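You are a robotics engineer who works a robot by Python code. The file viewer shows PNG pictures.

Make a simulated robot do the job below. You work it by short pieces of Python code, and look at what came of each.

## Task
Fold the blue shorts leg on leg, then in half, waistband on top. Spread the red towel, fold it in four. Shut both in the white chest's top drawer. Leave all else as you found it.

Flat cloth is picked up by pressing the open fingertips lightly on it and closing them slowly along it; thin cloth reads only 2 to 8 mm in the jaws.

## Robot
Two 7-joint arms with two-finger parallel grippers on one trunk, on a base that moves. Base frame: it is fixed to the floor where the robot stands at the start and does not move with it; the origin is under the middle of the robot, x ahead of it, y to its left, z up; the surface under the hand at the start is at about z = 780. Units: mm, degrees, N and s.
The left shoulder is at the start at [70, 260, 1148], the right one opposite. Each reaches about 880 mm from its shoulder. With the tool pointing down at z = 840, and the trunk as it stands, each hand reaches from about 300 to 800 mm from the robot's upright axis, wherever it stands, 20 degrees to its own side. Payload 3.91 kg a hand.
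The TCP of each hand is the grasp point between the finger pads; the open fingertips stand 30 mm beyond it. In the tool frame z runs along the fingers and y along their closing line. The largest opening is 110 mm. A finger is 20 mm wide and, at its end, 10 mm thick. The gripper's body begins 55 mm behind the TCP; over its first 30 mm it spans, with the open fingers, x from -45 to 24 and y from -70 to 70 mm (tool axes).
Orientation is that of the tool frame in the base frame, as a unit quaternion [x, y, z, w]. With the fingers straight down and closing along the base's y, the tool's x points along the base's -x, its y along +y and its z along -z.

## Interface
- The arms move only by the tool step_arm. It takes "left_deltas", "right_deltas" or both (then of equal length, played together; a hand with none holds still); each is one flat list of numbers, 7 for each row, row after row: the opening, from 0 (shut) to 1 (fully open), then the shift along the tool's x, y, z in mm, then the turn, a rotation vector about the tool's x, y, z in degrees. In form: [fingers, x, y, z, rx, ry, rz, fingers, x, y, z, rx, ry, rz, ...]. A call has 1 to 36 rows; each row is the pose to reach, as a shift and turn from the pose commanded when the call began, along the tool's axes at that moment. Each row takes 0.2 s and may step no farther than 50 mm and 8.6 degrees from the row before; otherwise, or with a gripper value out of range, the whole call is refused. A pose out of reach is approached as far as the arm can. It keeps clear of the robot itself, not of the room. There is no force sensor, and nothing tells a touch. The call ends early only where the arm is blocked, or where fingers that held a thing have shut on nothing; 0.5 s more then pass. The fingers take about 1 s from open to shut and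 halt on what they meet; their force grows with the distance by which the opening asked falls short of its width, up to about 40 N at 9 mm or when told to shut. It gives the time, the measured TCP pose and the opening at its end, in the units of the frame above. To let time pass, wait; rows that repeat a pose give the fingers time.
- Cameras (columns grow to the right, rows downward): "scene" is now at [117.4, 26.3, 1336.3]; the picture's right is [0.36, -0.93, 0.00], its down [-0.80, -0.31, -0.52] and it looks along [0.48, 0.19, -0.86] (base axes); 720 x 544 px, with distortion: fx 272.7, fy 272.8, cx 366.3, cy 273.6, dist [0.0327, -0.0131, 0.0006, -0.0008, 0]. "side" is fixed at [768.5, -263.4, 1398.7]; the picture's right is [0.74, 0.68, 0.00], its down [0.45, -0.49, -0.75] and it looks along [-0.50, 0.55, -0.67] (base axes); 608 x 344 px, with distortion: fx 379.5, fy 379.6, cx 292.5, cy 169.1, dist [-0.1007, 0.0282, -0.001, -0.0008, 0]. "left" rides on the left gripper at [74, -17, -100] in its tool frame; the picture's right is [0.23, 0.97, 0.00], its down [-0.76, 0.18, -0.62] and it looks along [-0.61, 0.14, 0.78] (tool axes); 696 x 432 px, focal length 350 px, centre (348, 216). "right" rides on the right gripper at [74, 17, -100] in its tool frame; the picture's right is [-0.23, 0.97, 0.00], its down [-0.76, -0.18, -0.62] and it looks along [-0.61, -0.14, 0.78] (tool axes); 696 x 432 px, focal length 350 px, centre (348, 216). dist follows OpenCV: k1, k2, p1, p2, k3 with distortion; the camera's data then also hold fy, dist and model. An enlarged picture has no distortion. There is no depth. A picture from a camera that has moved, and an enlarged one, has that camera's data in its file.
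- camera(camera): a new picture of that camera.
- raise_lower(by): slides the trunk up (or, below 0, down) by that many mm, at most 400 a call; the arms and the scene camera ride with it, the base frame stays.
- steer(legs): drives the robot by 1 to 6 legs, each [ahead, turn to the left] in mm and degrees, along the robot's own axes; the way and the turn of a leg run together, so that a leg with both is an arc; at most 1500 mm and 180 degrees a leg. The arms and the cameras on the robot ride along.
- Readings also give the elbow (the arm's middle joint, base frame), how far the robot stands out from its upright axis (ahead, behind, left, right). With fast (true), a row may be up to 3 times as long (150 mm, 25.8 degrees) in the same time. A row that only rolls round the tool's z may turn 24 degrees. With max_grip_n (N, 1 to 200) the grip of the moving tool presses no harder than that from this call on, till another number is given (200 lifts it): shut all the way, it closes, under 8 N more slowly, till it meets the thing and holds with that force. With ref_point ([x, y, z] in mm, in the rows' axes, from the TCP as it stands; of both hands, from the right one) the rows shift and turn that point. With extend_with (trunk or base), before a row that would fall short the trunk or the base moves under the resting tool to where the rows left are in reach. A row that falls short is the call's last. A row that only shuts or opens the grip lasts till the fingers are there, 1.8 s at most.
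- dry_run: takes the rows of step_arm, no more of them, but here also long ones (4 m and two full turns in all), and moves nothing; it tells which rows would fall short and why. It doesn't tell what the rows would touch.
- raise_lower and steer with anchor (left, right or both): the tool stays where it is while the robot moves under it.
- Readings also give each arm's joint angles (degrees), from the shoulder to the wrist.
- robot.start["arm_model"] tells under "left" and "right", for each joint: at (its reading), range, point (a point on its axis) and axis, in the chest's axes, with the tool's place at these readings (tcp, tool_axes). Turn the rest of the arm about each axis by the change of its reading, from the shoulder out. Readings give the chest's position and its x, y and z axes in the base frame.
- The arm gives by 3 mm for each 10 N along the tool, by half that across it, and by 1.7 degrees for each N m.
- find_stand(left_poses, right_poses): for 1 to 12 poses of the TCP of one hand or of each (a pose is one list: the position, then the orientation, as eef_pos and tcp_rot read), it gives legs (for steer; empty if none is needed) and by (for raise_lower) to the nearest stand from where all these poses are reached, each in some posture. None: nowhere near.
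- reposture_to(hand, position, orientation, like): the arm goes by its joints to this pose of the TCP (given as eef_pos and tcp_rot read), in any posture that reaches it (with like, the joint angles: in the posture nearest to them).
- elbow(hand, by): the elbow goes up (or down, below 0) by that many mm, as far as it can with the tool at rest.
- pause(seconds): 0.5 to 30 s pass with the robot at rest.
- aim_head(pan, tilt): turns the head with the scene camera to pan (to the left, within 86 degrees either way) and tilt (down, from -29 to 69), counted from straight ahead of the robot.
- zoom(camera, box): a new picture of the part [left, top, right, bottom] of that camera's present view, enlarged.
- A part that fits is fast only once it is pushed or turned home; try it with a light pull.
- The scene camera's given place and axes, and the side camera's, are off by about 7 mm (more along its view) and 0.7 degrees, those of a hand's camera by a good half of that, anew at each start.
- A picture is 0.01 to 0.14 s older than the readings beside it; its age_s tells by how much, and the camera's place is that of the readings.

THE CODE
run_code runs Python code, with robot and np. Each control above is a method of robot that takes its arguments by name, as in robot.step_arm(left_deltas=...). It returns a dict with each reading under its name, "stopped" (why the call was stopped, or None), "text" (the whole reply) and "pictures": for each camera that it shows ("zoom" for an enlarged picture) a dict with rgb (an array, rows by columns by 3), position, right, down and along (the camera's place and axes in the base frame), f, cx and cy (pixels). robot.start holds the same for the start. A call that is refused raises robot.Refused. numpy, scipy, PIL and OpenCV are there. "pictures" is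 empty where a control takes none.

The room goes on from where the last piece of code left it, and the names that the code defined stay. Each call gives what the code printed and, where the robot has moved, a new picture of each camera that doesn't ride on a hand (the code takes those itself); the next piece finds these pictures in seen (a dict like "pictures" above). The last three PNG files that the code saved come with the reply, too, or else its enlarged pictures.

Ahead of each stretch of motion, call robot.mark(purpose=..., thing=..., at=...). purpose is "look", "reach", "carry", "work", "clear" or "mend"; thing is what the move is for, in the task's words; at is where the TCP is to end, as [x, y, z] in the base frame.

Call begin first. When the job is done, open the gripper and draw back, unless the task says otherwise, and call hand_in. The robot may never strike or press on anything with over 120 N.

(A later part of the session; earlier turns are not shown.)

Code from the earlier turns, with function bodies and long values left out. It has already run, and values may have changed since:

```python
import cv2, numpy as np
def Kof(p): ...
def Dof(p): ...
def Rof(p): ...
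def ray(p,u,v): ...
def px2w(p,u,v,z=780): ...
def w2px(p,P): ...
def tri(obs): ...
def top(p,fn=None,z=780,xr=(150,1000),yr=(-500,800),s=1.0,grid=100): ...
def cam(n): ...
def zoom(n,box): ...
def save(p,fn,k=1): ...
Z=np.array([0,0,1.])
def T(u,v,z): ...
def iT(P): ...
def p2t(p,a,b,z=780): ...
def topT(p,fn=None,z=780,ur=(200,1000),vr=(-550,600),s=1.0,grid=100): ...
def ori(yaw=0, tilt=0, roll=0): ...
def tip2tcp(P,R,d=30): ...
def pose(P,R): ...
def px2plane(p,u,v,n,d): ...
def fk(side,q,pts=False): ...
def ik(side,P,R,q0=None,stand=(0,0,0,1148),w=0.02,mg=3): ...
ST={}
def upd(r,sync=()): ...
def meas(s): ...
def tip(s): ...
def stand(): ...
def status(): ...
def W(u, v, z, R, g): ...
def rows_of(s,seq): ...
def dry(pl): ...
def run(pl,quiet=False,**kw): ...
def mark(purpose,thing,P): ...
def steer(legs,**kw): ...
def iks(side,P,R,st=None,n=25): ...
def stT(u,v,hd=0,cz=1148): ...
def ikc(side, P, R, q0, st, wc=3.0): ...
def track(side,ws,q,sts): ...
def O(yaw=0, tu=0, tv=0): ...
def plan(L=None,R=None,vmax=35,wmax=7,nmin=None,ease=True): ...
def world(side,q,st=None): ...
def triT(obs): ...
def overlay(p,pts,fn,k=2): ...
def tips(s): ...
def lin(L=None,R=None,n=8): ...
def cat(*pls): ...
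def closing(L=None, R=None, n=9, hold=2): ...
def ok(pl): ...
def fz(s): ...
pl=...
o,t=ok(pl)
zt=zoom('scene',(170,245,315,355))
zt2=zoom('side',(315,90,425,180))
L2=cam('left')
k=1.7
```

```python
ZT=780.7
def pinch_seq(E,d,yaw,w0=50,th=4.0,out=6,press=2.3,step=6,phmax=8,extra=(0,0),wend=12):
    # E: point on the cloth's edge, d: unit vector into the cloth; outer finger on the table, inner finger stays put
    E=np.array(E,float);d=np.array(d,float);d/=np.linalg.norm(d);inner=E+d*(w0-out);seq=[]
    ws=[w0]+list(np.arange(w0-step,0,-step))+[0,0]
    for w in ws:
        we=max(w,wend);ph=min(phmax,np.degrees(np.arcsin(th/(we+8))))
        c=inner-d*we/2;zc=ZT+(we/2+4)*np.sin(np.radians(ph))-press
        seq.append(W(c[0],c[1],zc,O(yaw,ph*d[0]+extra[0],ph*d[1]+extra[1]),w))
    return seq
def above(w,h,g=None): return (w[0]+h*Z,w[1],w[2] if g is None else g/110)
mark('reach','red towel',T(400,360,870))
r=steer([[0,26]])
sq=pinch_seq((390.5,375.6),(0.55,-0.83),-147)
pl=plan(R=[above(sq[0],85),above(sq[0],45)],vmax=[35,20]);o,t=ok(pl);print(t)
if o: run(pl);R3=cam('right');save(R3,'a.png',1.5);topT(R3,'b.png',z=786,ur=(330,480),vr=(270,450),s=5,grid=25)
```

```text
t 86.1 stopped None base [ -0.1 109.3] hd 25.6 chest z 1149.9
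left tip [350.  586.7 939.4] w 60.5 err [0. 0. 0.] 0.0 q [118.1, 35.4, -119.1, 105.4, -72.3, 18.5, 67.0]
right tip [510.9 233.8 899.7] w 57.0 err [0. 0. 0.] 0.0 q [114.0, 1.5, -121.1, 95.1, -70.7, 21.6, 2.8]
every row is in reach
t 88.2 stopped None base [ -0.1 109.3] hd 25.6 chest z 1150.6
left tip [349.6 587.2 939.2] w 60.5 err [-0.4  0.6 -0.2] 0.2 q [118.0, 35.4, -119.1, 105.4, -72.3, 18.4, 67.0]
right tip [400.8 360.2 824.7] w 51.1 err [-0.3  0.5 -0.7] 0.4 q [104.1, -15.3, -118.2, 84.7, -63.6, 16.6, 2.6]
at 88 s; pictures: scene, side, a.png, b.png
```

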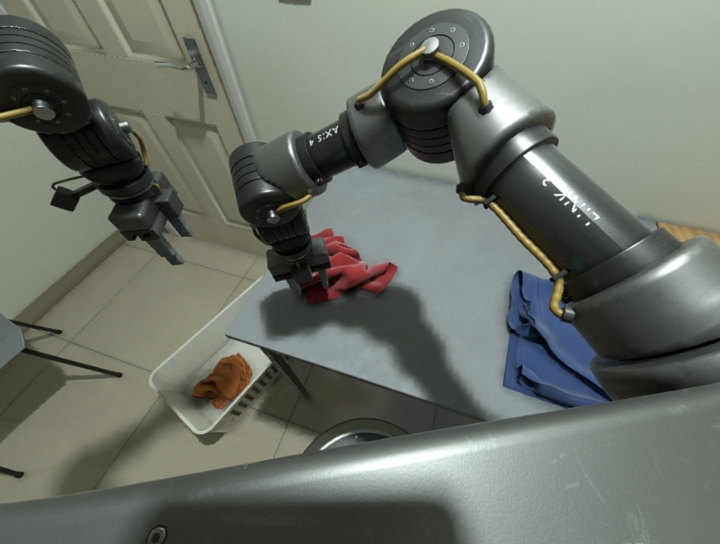

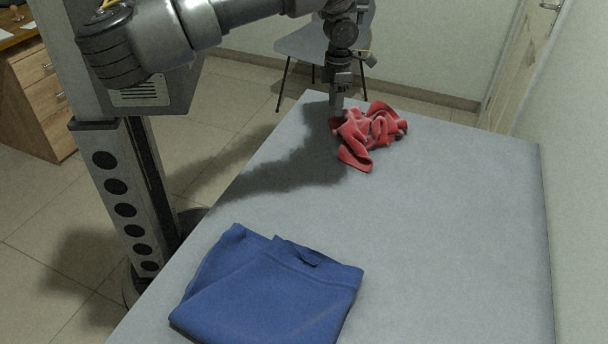

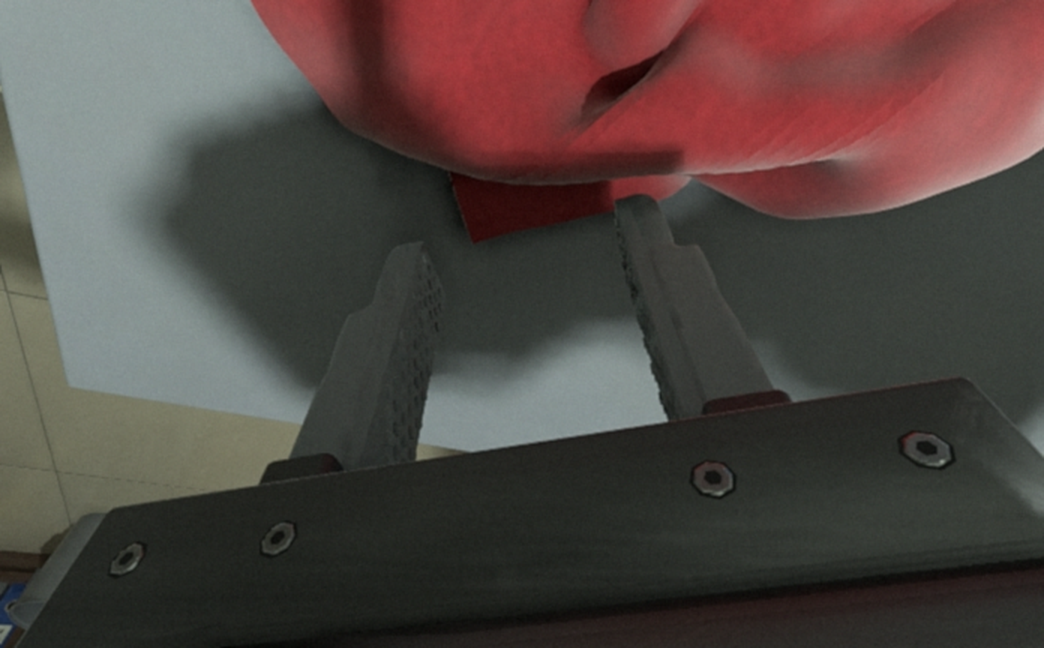

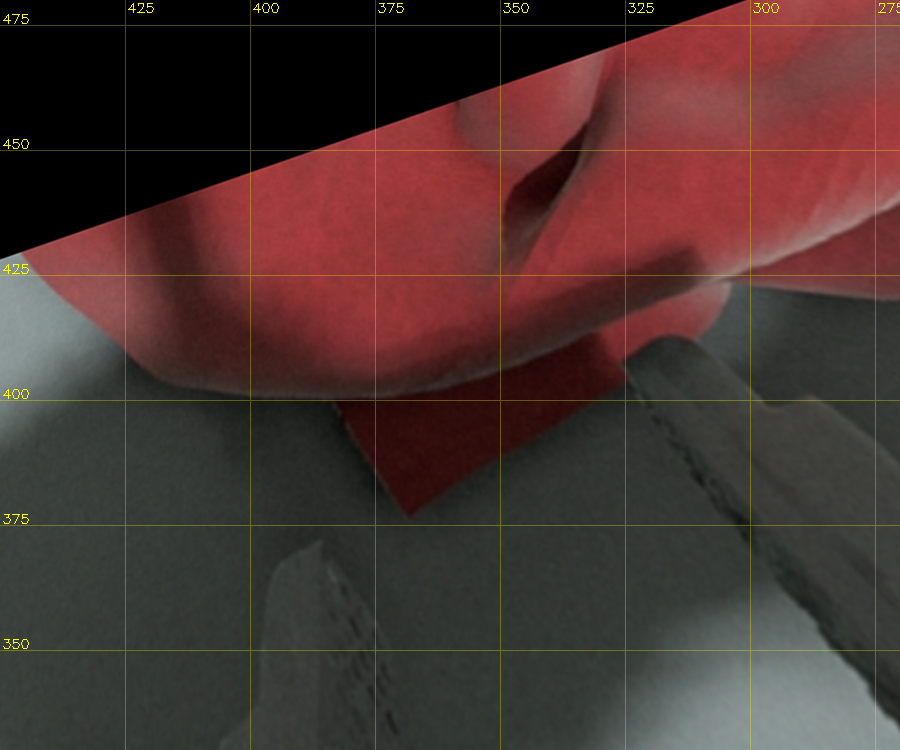

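```python
sq=pinch_seq((390,376.5),(0.55,-0.83),-147)
mark('reach','red towel',sq[0][0])
run(plan(R=[above(sq[0],14),sq[0]],vmax=[18,7]));print(fz('right'))
save(cam('right'),'a.png',1.2)
mark('work','red towel',sq[-1][0])
run({'right':sq[1:]});print(fz('right'))
save(cam('right'),'b.png',1.2);save(zoom('scene',(265,240,375,323)),'c.png')
```

```text
t 89.6 stopped None base [ -0.1 109.3] hd 25.6 chest z 1150.7
left tip [349.3 587.2 939.3] w 60.5 err [-0.8  0.6 -0.1] 0.1 q [118.0, 35.4, -119.1, 105.4, -72.3, 18.4, 67.0]
right tip [400.3 361.3 782.6] w 51.1 err [-0.3  0.7  2.2] 0.4 q [97.4, -15.6, -118.3, 81.1, -65.0, 11.4, -0.1]
[array([385. , 385.3, 780.6]), array([415.7, 337.3, 784.6])]
t 91.7 stopped None base [ -0.2 109.3] hd 25.6 chest z 1150.6
left tip [348.6 586.8 939.6] w 60.5 err [-1.5  0.2  0.2] 0.1 q [118.0, 35.4, -119.1, 105.4, -72.3, 18.4, 67.0]
right tip [409.5 346.2 784. ] w 6.6 err [-1.5  1.4  4.2] 0.2 q [98.1, -16.5, -119.8, 81.0, -67.6, 12.2, -0.5]
[array([406.1, 351.4, 783.1]), array([412.9, 341. , 784.9])]
at 92 s; pictures: scene, side, a.png, b.png, c.png
```

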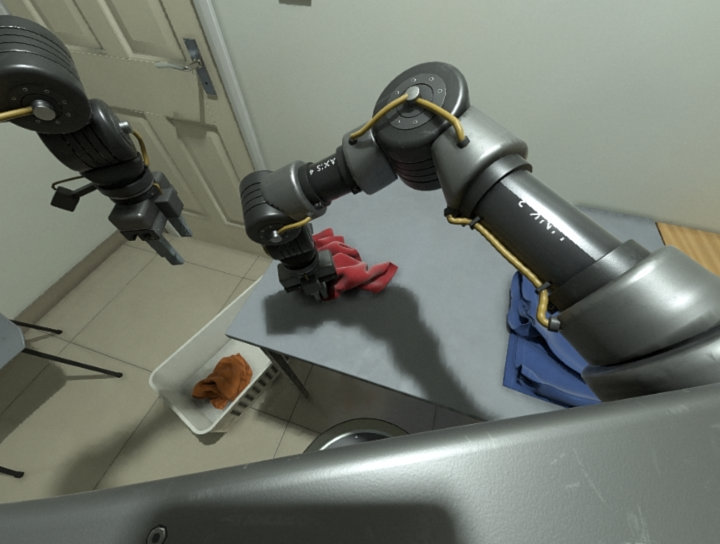

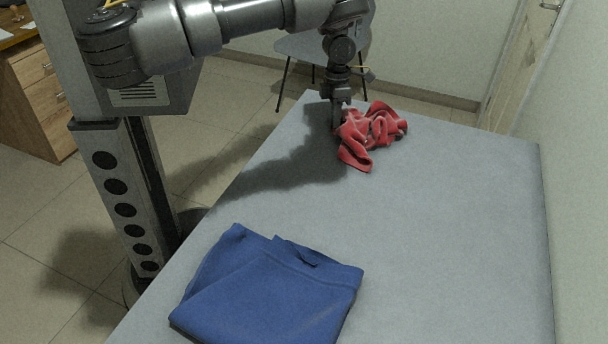

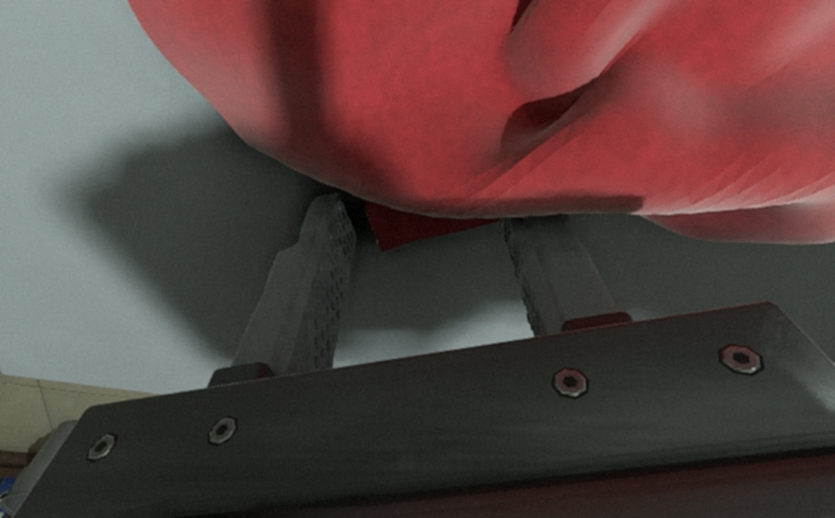

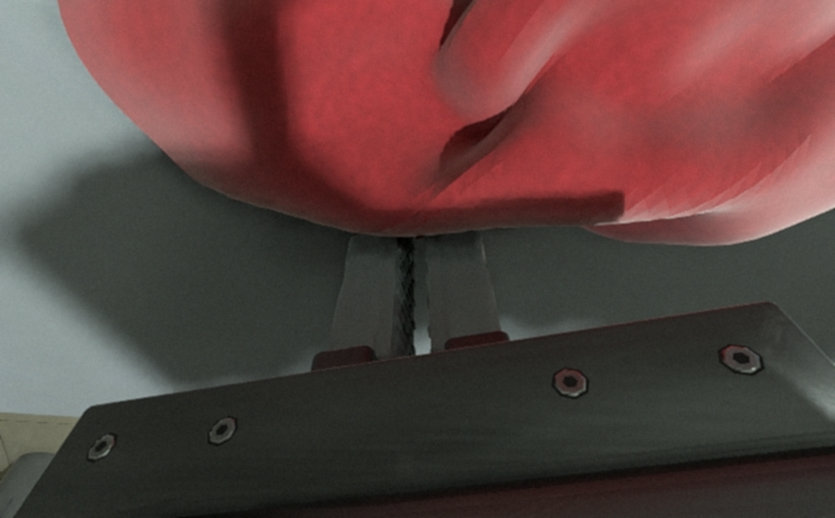

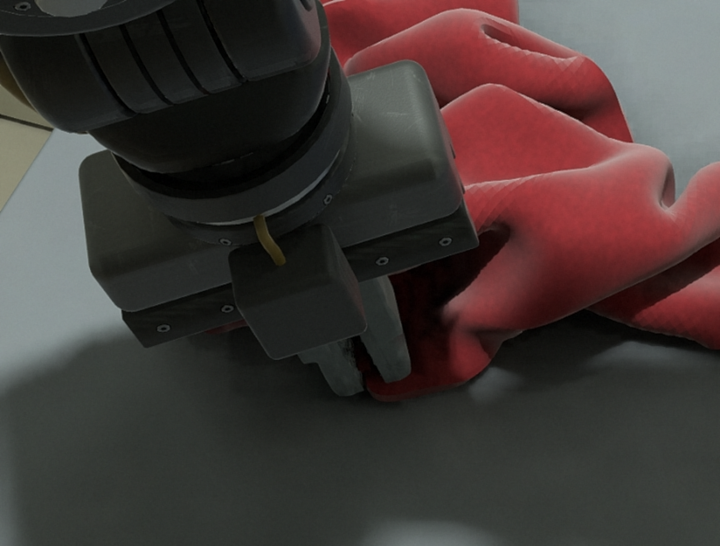

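```python
pl=plan(R=[W(400,338,805,O(-147,2,-4),0),W(372,300,850,O(-135,0,0),0),W(360,265,905,O(-115,0,0),0)],vmax=[15,25,28]);o,t=ok(pl);print(t)
if o:
    mark('work','red towel',T(360,265,935));run(pl)
    save(cam('right'),'a.png',1.2);save(zoom('scene',(265,190,445,326)),'b.png',1.4);save(zoom('side',(270,50,450,200)),'c.png',1.5)
```

```text
every row is in reach
t 94.0 stopped None base [ -0.1 109.3] hd 25.6 chest z 1150.1
left tip [349.5 587.2 939.3] w 60.5 err [-0.5  0.6 -0.1] 0.2 q [118.1, 35.4, -119.1, 105.4, -72.3, 18.5, 67.0]
right tip [359.8 265.5 905.7] w 4.2 err [-0.3  0.4  0.7] 0.3 q [113.1, 0.1, -106.7, 117.3, -64.9, 12.9, -12.8]
at 94 s; pictures: scene, side, a.png, b.png, c.png
```

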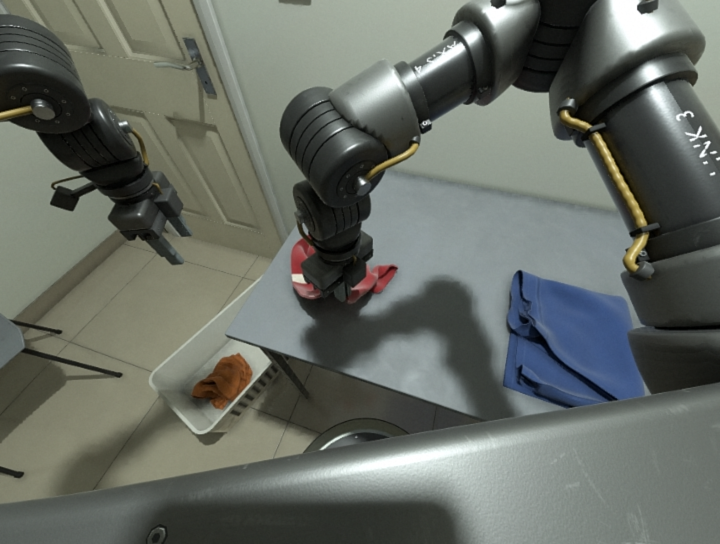

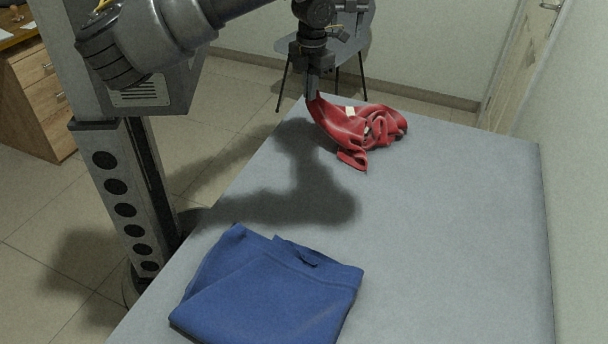

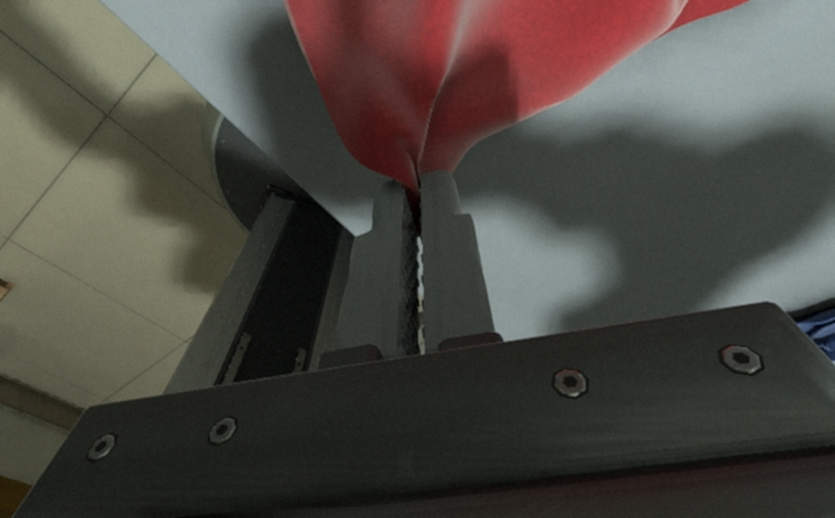

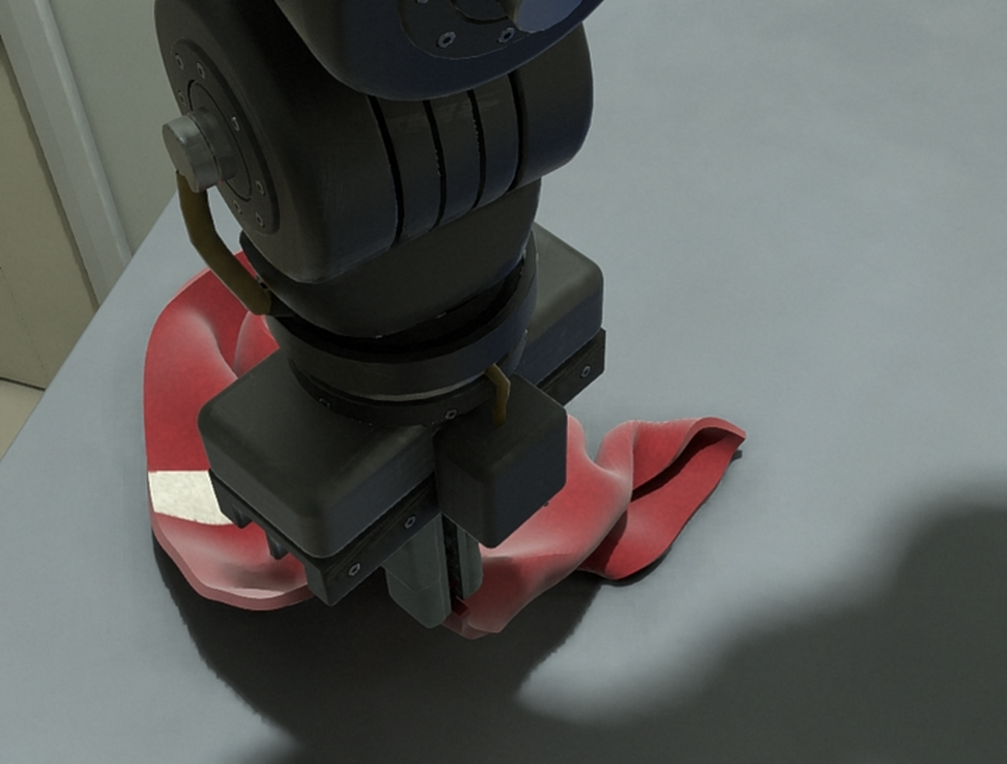

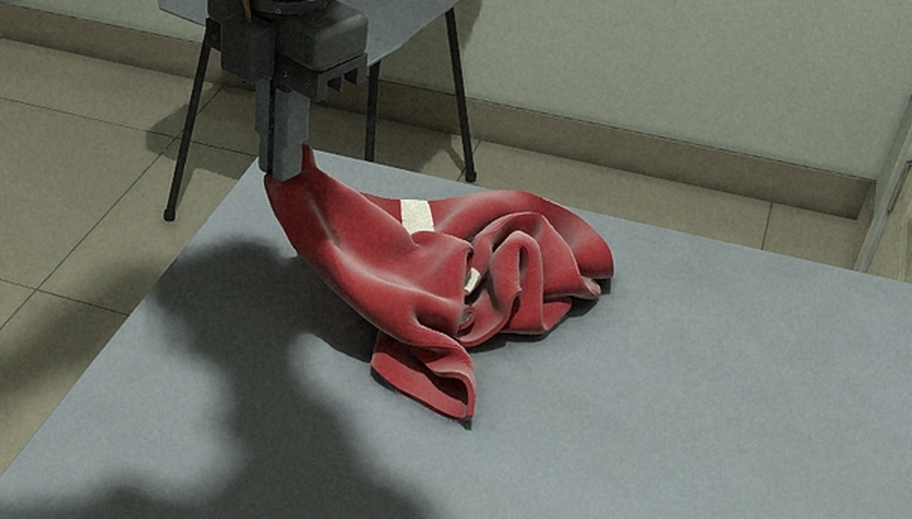

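```python
mark('work','red towel',T(392,92,935))
r=steer([[0,-25.6]])
save(cam('left'),'a.png',1.5);zt=zoom('scene',(170,220,380,380));save(zt,'b.png',1.5);save(zoom('side',(250,70,450,240)),'c.png',1.5)
```

```text
t 96.0 stopped None base [  2.5 105.7] hd -0.4 chest z 1150.1
left tip [523.8 387.8 938.9] w 60.5 err [0. 0. 0.] 0.0 q [118.0, 35.5, -119.0, 105.5, -72.4, 18.4, 67.0]
right tip [392.5  94.2 904.7] w 3.8 err [0. 0. 0.] 0.0 q [113.0, -0.2, -106.8, 116.9, -65.0, 13.1, -13.1]
at 97 s; pictures: scene, side, a.png, b.png, c.png
```

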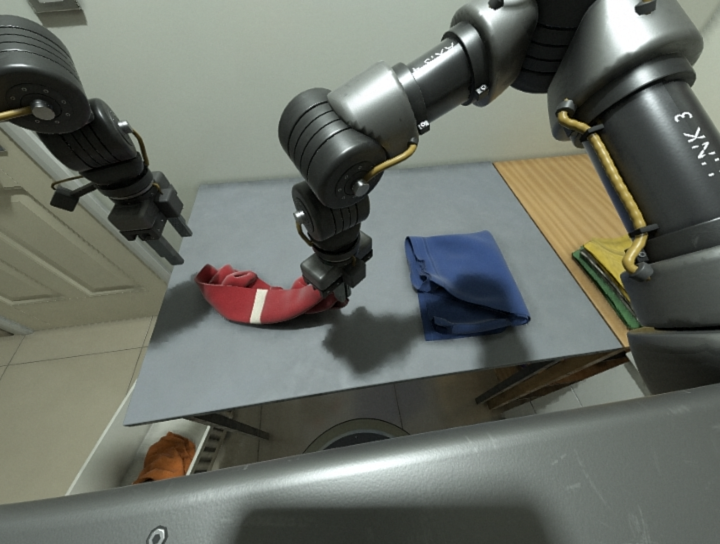

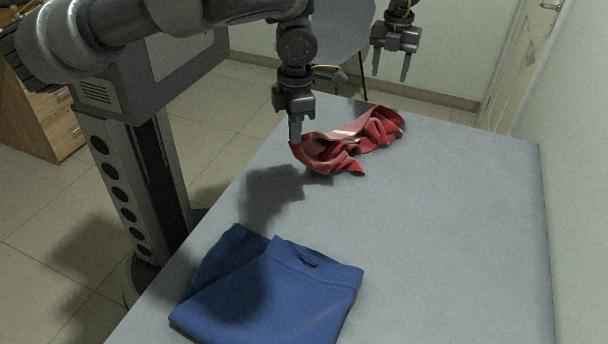

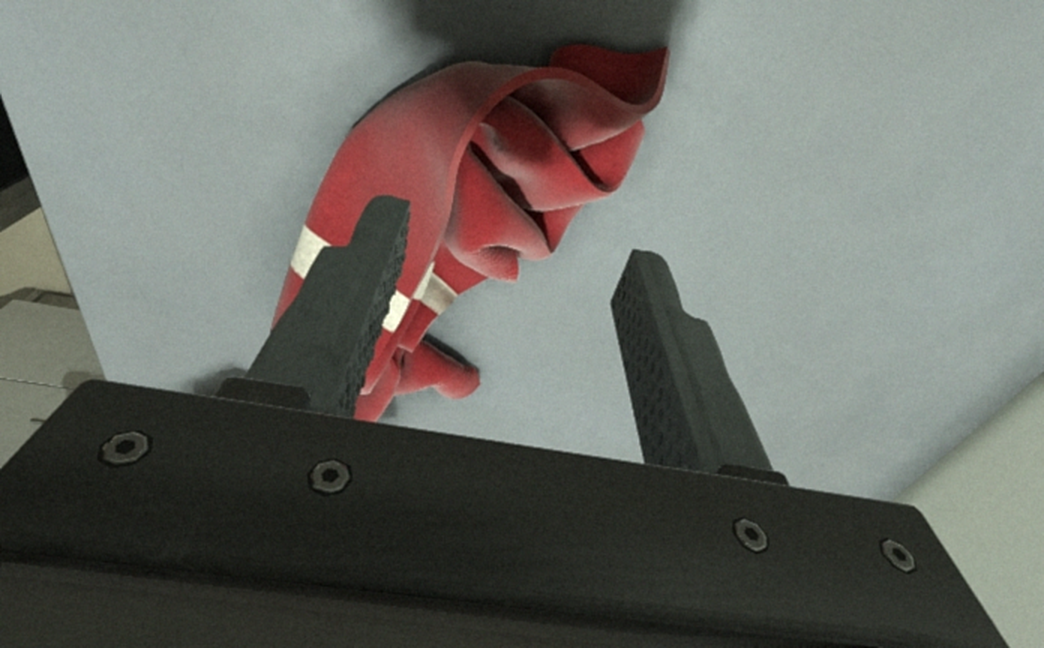

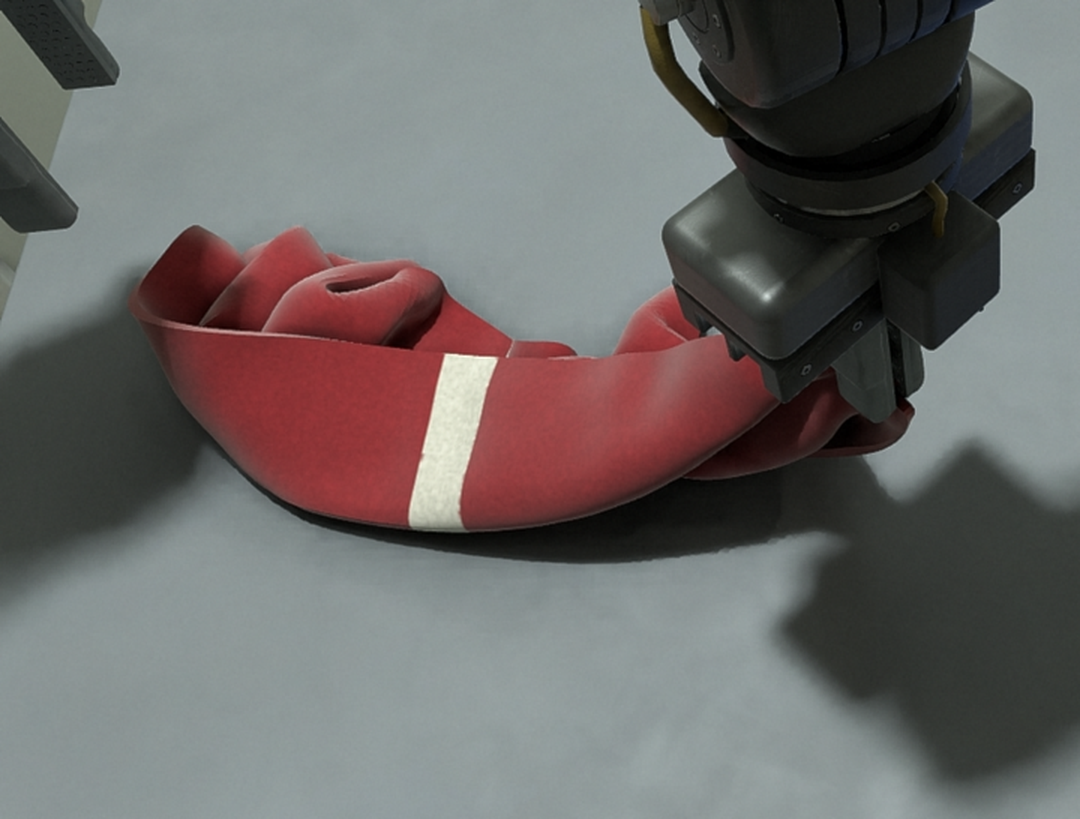

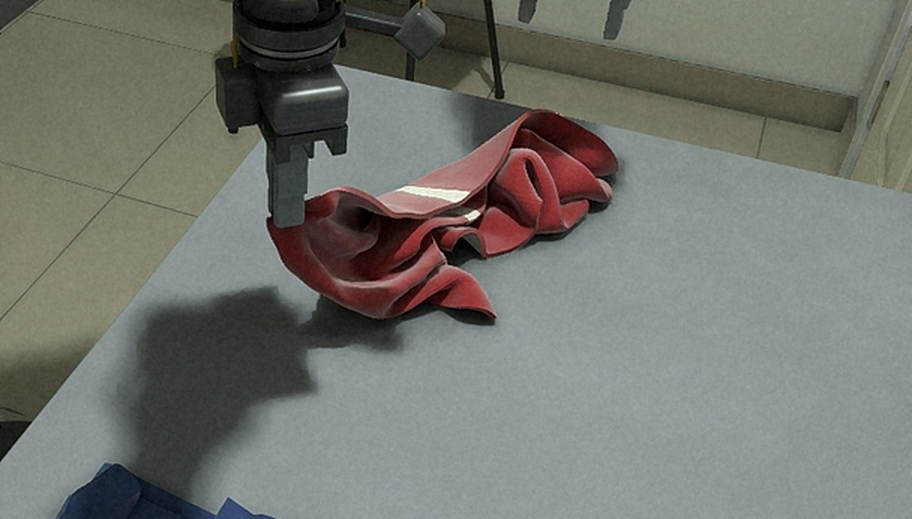

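```python
L3=cam('left');print('C',p2t(L3,667/1.5,47/1.5,786),p2t(L3,560/1.5,45/1.5,786))
pl=plan(R=[W(400,10,925,O(-92,0,0),0)],vmax=22);o,t=ok(pl);print(t)
if o:
    mark('work','red towel',T(400,10,955));run(pl)
    L4=zoom('left',(230,0,530,186));save(L4,'a.png',1.5);zt=zoom('scene',(180,230,320,336));save(zt,'b.png',1.5);zs=zoom('side',(330,85,430,165));save(zs,'c.png',1.5)
```

```text
C [587.8 423.7 786. ] [536.8 413.2 786. ]
every row is in reach
t 98.7 stopped None base [  2.5 105.7] hd -0.3 chest z 1150.1
left tip [523.9 386.9 939.2] w 60.5 err [ 0.1 -0.9  0.3] 0.2 q [118.0, 35.5, -119.0, 105.5, -72.4, 18.5, 67.0]
right tip [400.3   8.8 924.9] w 3.8 err [ 0.2 -1.2 -0.1] 0.2 q [117.5, 12.9, -110.2, 126.3, -63.2, 13.6, -66.4]
at 99 s; pictures: scene, side, a.png, b.png, c.png
```

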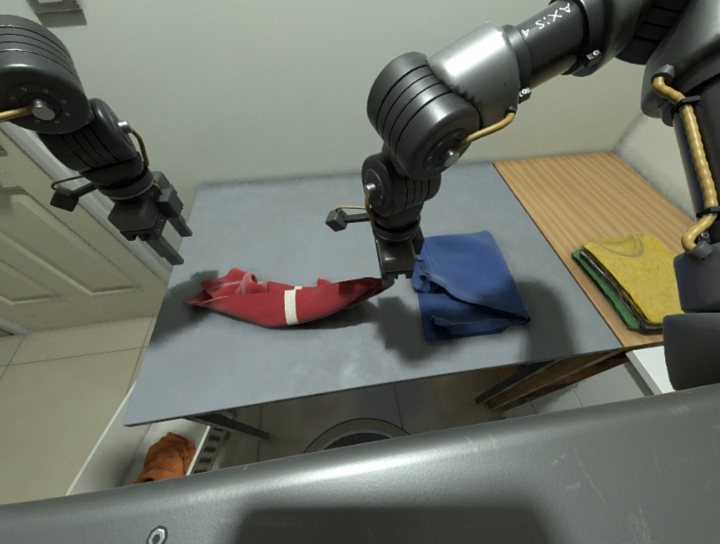

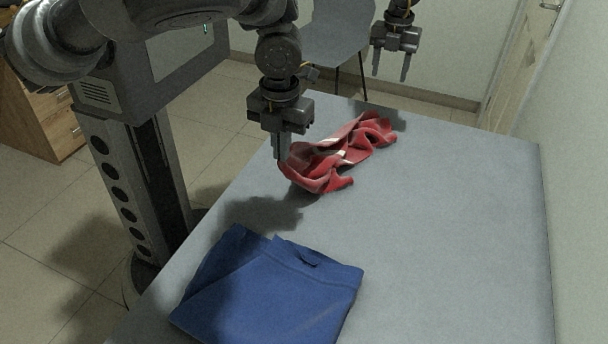

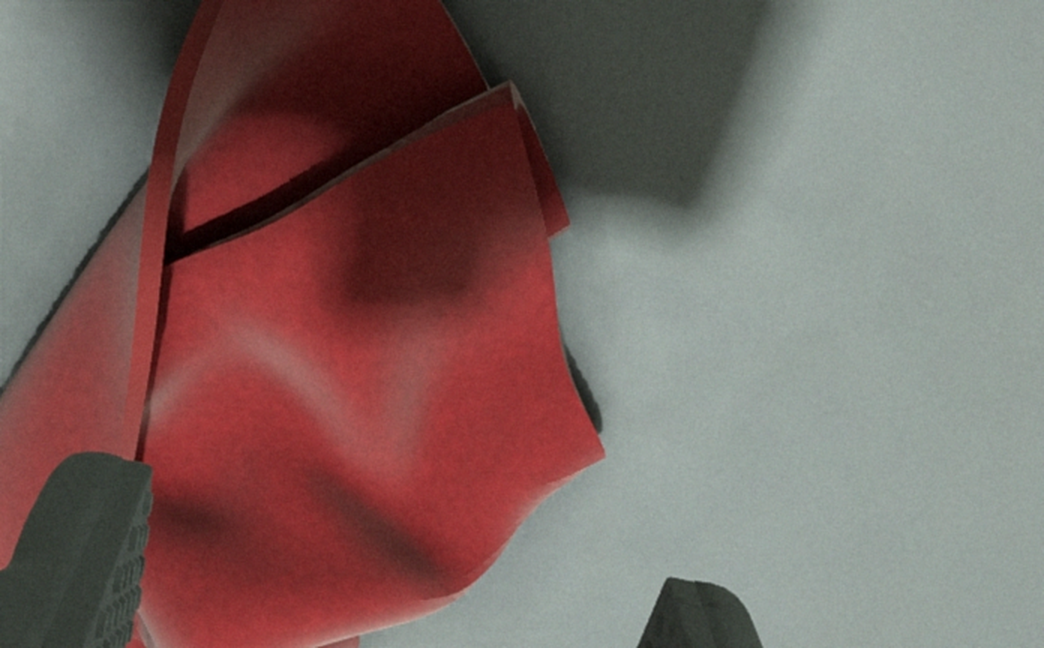

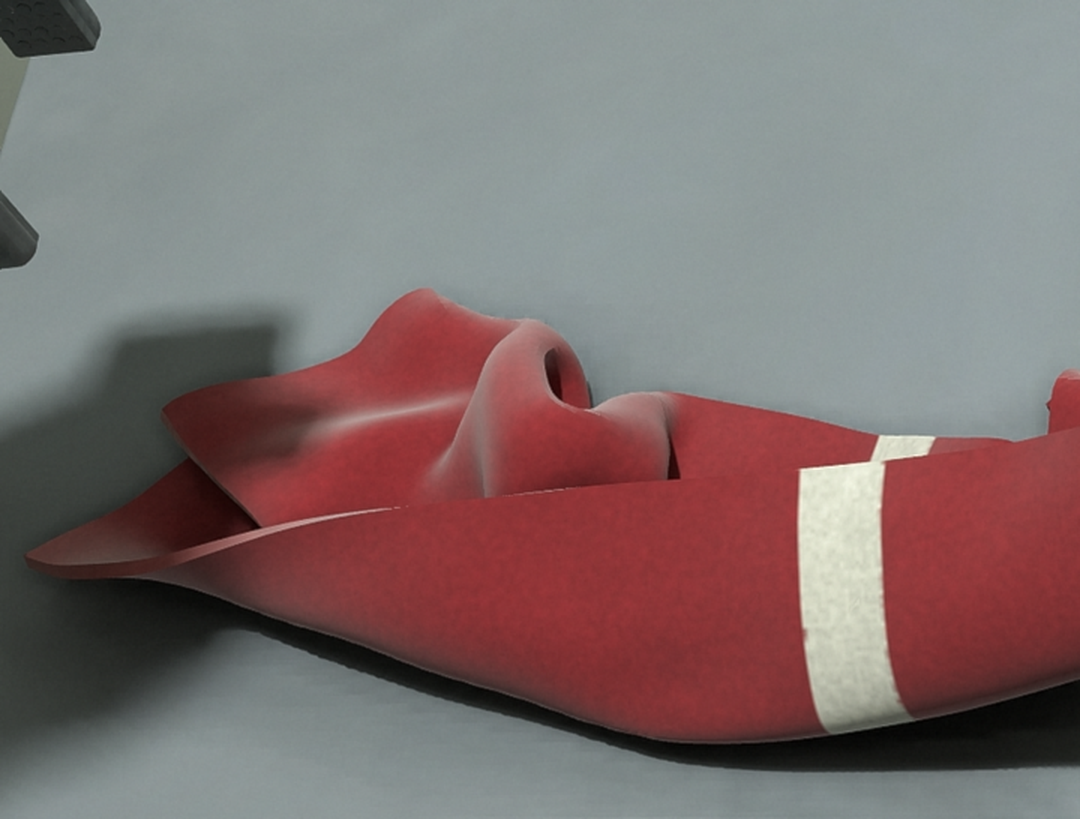

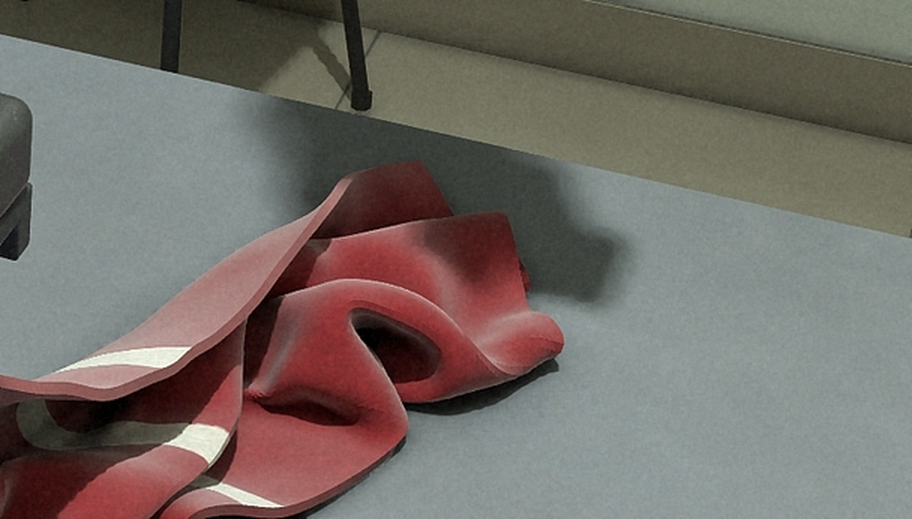

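```python
k=1.5
print('C',triT([(zt,27/k,562/k),(zs,422/k,162/k)]))
print('fold tip',triT([(zt,163/k,410/k),(zs,505/k,213/k),(L4,510/k,82/k)]))
print('stripe top',triT([(zt,800/k,468/k),(zs,192/k,350/k)]))
def epi(p,a,b,others,zr=(780,860),step=10):
    for z in range(zr[0],zr[1]+1,step):
        P=px2w(p,a,b,z);print(z,iT(P),[np.round(w2px(o,P)[0]*k) for o in others])
print('edge pt side(345,178)');epi(zs,345/k,178/k,[zt,L4])
print('edge pt L4 (205,0)');epi(L4,207/k,2/k,[zt,zs])
print('short edge L4 (440,0)');epi(L4,440/k,2/k,[zt,zs],(780,820))
```

```text
C (array([490.2, 461.9, 791.5]), array([0.7, 0.7]))
fold tip (array([534.8, 422.8, 801.2]), array([4.3, 1.8, 3.3]))
stripe top (array([454.9, 222. , 841.4]), array([2.5, 2.5]))
edge pt side(345,178)
780 [457.7 451.7 780. ] [array([ 61., 675.]), array([ 139., -234.])]
790 [460.6 436.3 790. ] [array([101., 643.]), array([ 139., -126.])]
800 [463.5 420.8 800. ] [array([141., 611.]), array([138., -20.])]
810 [466.5 405.4 810. ] [array([181., 579.]), array([138.,  84.])]
820 [469.4 390.  820. ] [array([223., 546.]), array([138., 186.])]
830 [472.3 374.6 830. ] [array([265., 512.]), array([138., 287.])]
840 [475.3 359.2 840. ] [array([308., 477.]), array([137., 385.])]
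850 [478.2 343.8 850. ] [array([352., 443.]), array([137., 483.])]
860 [481.1 328.4 860. ] [array([396., 407.]), array([137., 578.])]
edge pt L4 (205,0)
780 [474.3 417.1 780. ] [array([195., 609.]), array([360., 225.])]
790 [475.4 418.6 790. ] [array([174., 591.]), array([367., 205.])]
800 [476.6 420.1 800. ] [array([152., 572.]), array([373., 185.])]
810 [477.7 421.6 810. ] [array([130., 552.]), array([379., 165.])]
820 [478.8 423.1 820. ] [array([108., 532.]), array([386., 145.])]
830 [480.  424.6 830. ] [array([ 85., 511.]), array([392., 124.])]
840 [481.1 426.1 840. ] [array([ 61., 490.]), array([399., 103.])]
850 [482.2 427.7 850. ] [array([ 37., 469.]), array([405.,  82.])]
860 [483.3 429.2 860. ] [array([ 12., 446.]), array([412.,  61.])]
short edge L4 (440,0)
780 [520.7 427.4 780. ] [array([187., 481.]), array([467., 236.])]
790 [520.3 428.6 790. ] [array([167., 466.]), array([471., 216.])]
800 [519.8 429.7 800. ] [array([147., 451.]), array([474., 196.])]
810 [519.3 430.9 810. ] [array([126., 435.]), array([477., 175.])]
820 [518.8 432.  820. ] [array([104., 419.]), array([480., 154.])]
at 99 s; pictures: none, as the robot has not moved
```

```python
sq=pinch_seq((482,434),(0.95,-0.3),-107,w0=45,out=14)
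mark('reach','red towel',sq[0][0])
pl=plan(L=[above(sq[0],95),above(sq[0],50)],vmax=[30,20]);o,t=ok(pl);print(t)
if o:
    run(pl);L5=cam('left');save(L5,'a.png',1.5);topT(L5,'b.png',z=790,ur=(420,570),vr=(340,500),s=5,grid=25)
```

```text
every row is in reach
t 100.9 stopped None base [  2.5 105.7] hd -0.3 chest z 1150.5
left tip [490.2 431.4 830.1] w 45.8 err [-0.  -0.1 -0.3] 0.2 q [108.0, 45.5, -124.4, 114.5, -62.7, -0.6, 49.4]
right tip [400.3   9.1 924.8] w 3.8 err [ 0.2 -0.9 -0.2] 0.2 q [117.5, 12.8, -110.3, 126.3, -63.2, 13.6, -66.3]
at 101 s; pictures: scene, side, a.png, b.png
```

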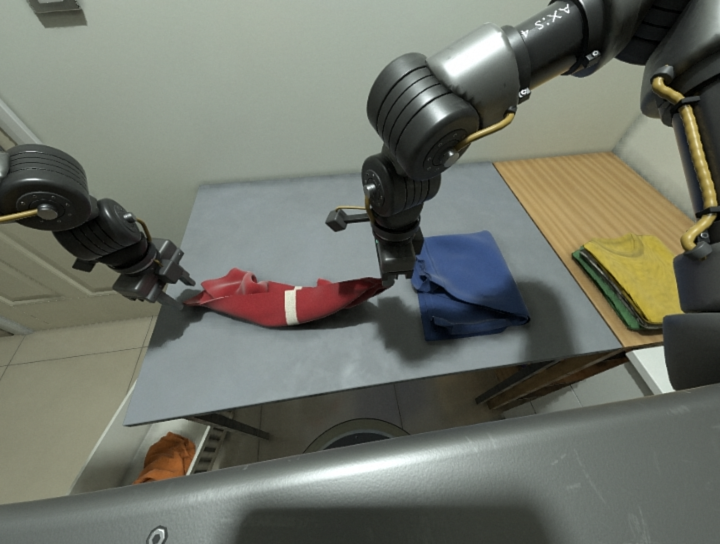

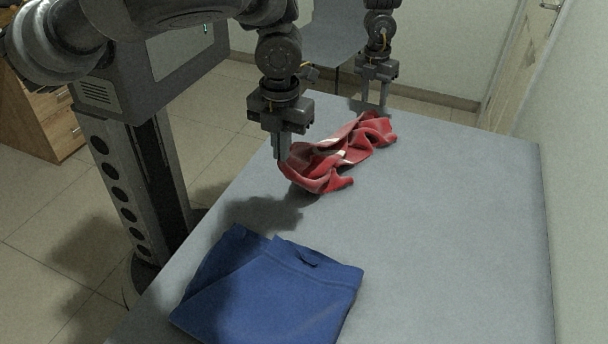

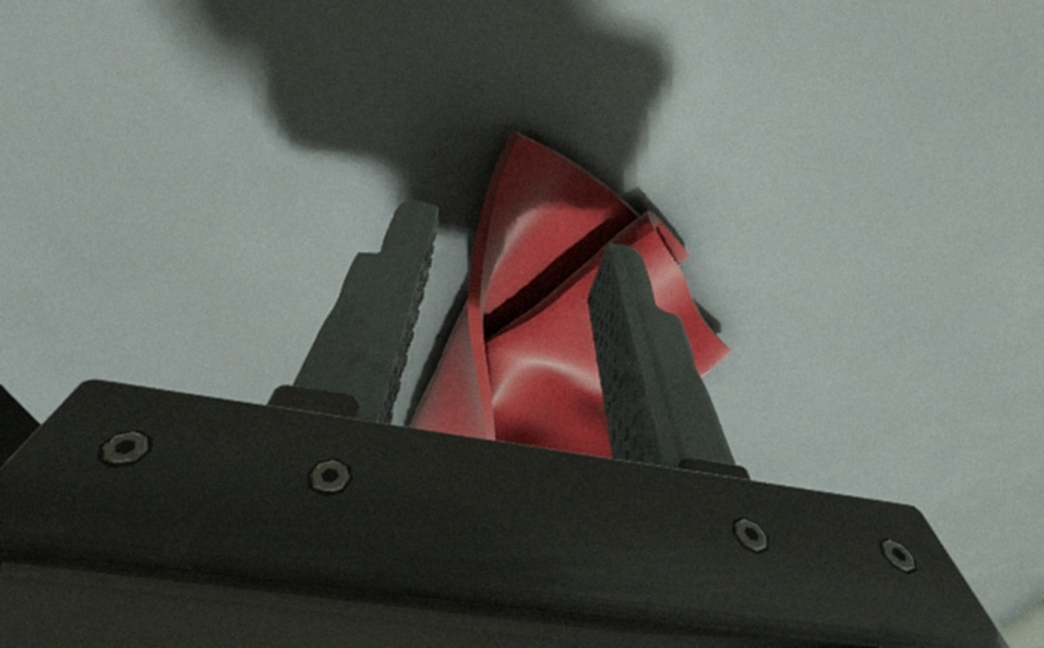

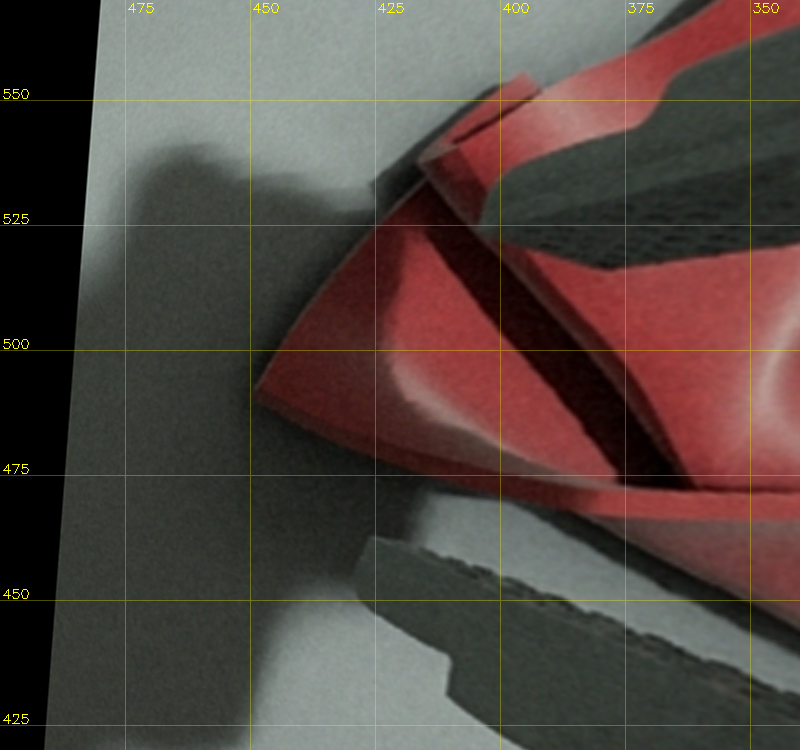

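```python
sq=pinch_seq((480,429),(0.92,-0.39),-112,w0=45,out=16)
mark('reach','red towel',sq[0][0])
run(plan(L=[above(sq[0],18),sq[0]],vmax=[18,7]));print(fz('left'))
save(cam('left'),'a.png',1.2)
mark('work','red towel',sq[-1][0])
run({'left':sq[1:]});print(fz('left'))
save(cam('left'),'b.png',1.2)
```

```text
t 102.4 stopped None base [  2.5 105.7] hd -0.3 chest z 1149.8
left tip [485.9 426.4 782.7] w 45.8 err [-0.1 -0.2  2.3] 0.3 q [99.7, 45.3, -122.0, 112.1, -61.0, -5.8, 42.7]
right tip [399.8   9.1 925.2] w 3.8 err [-0.3 -0.9  0.2] 0.3 q [117.6, 12.9, -110.2, 126.3, -63.2, 13.7, -66.3]
[array([462. , 435.9, 780.7]), array([509.9, 416.8, 784.7])]
t 109.3 stopped None base [  2.5 105.7] hd -0.3 chest z 1149.7
left tip [501.4 419.2 782.8] w 3.8 err [-0.1 -0.9  3. ] 0.7 q [98.9, 45.8, -121.1, 112.0, -58.7, -9.0, 41.8]
right tip [399.7   8.9 925.1] w 3.8 err [-0.4 -1.1  0.1] 0.3 q [117.6, 12.9, -110.2, 126.3, -63.3, 13.7, -66.3]
[array([496.9, 421. , 782.1]), array([505.9, 417.5, 783.5])]
at 109 s; pictures: scene, side, a.png, b.png
```

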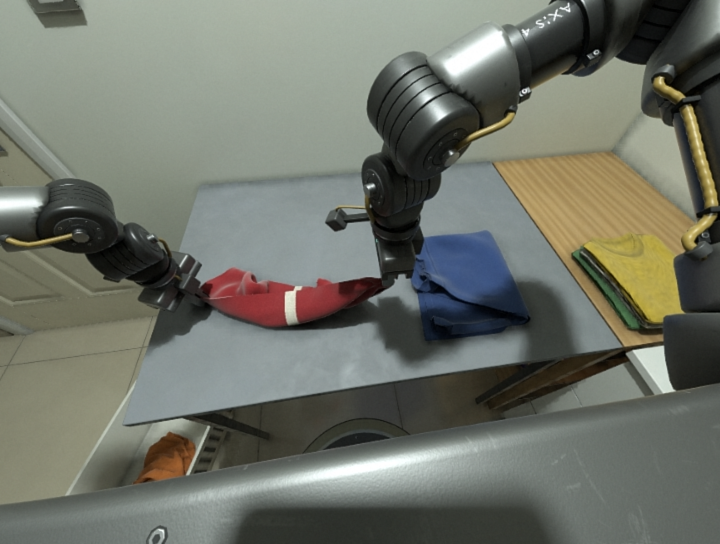

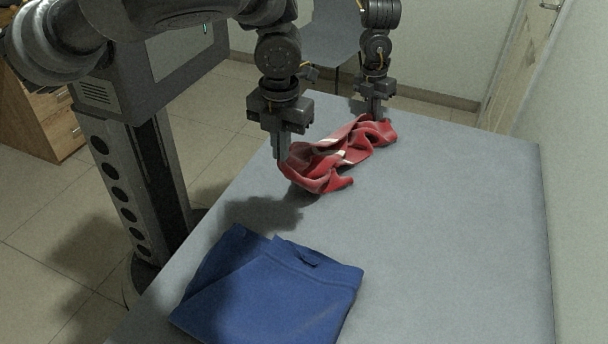

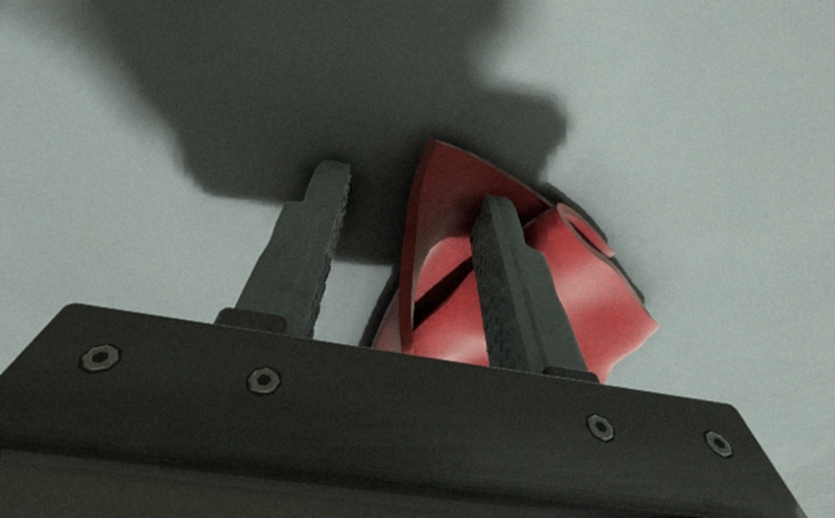

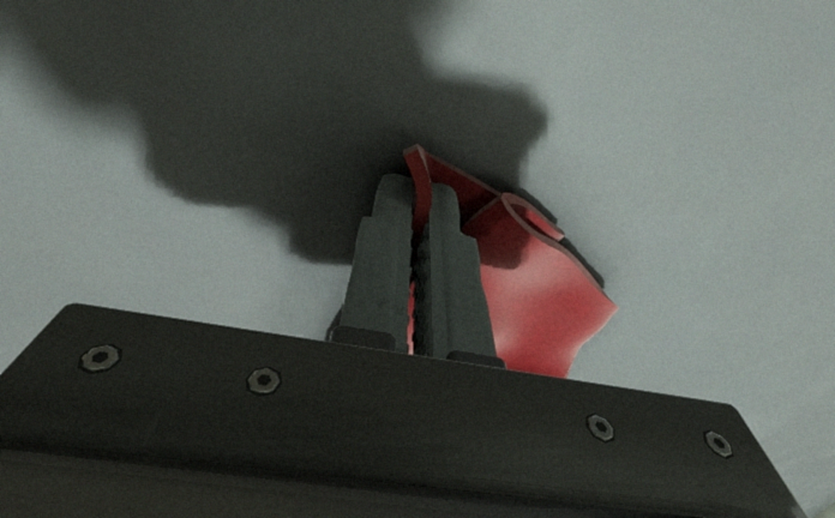

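```python
pl=plan(L=[W(500,422,830,O(-106,8,0),0),W(520,432,960,O(-94,22,0),0),W(620,440,1135,O(-90,48,0),0)],R=[W(415,5,935,O(-91,5,0),0),W(480,-5,990,O(-90,20,0),0),W(620,-5,1135,O(-90,48,0),0)],vmax=[20,35,35]);o,t=ok(pl);print(t)
if o:
    mark('work','red towel',T(598,440,1155));run(pl)
    zt=zoom('scene',(100,20,500,320));save(zt,'b.png',1.5);save(cam('right'),'a.png');save(cam('left'),'c.png')
```

```text
every row is in reach
t 112.6 stopped None base [  2.5 105.7] hd -0.3 chest z 1150.2
left tip [ 620.   439.4 1135.8] w 3.1 err [-0.1 -0.6  0.7] 0.2 q [134.1, 49.9, -111.7, 115.6, -68.7, -12.9, 64.1]
right tip [ 620.4   -5.9 1134.9] w 3.5 err [ 0.4 -0.9 -0.1] 0.2 q [134.0, 14.7, -111.8, 109.8, -69.1, -11.1, -86.7]
at 114 s; pictures: scene, side, b.png, a.png, c.png
```

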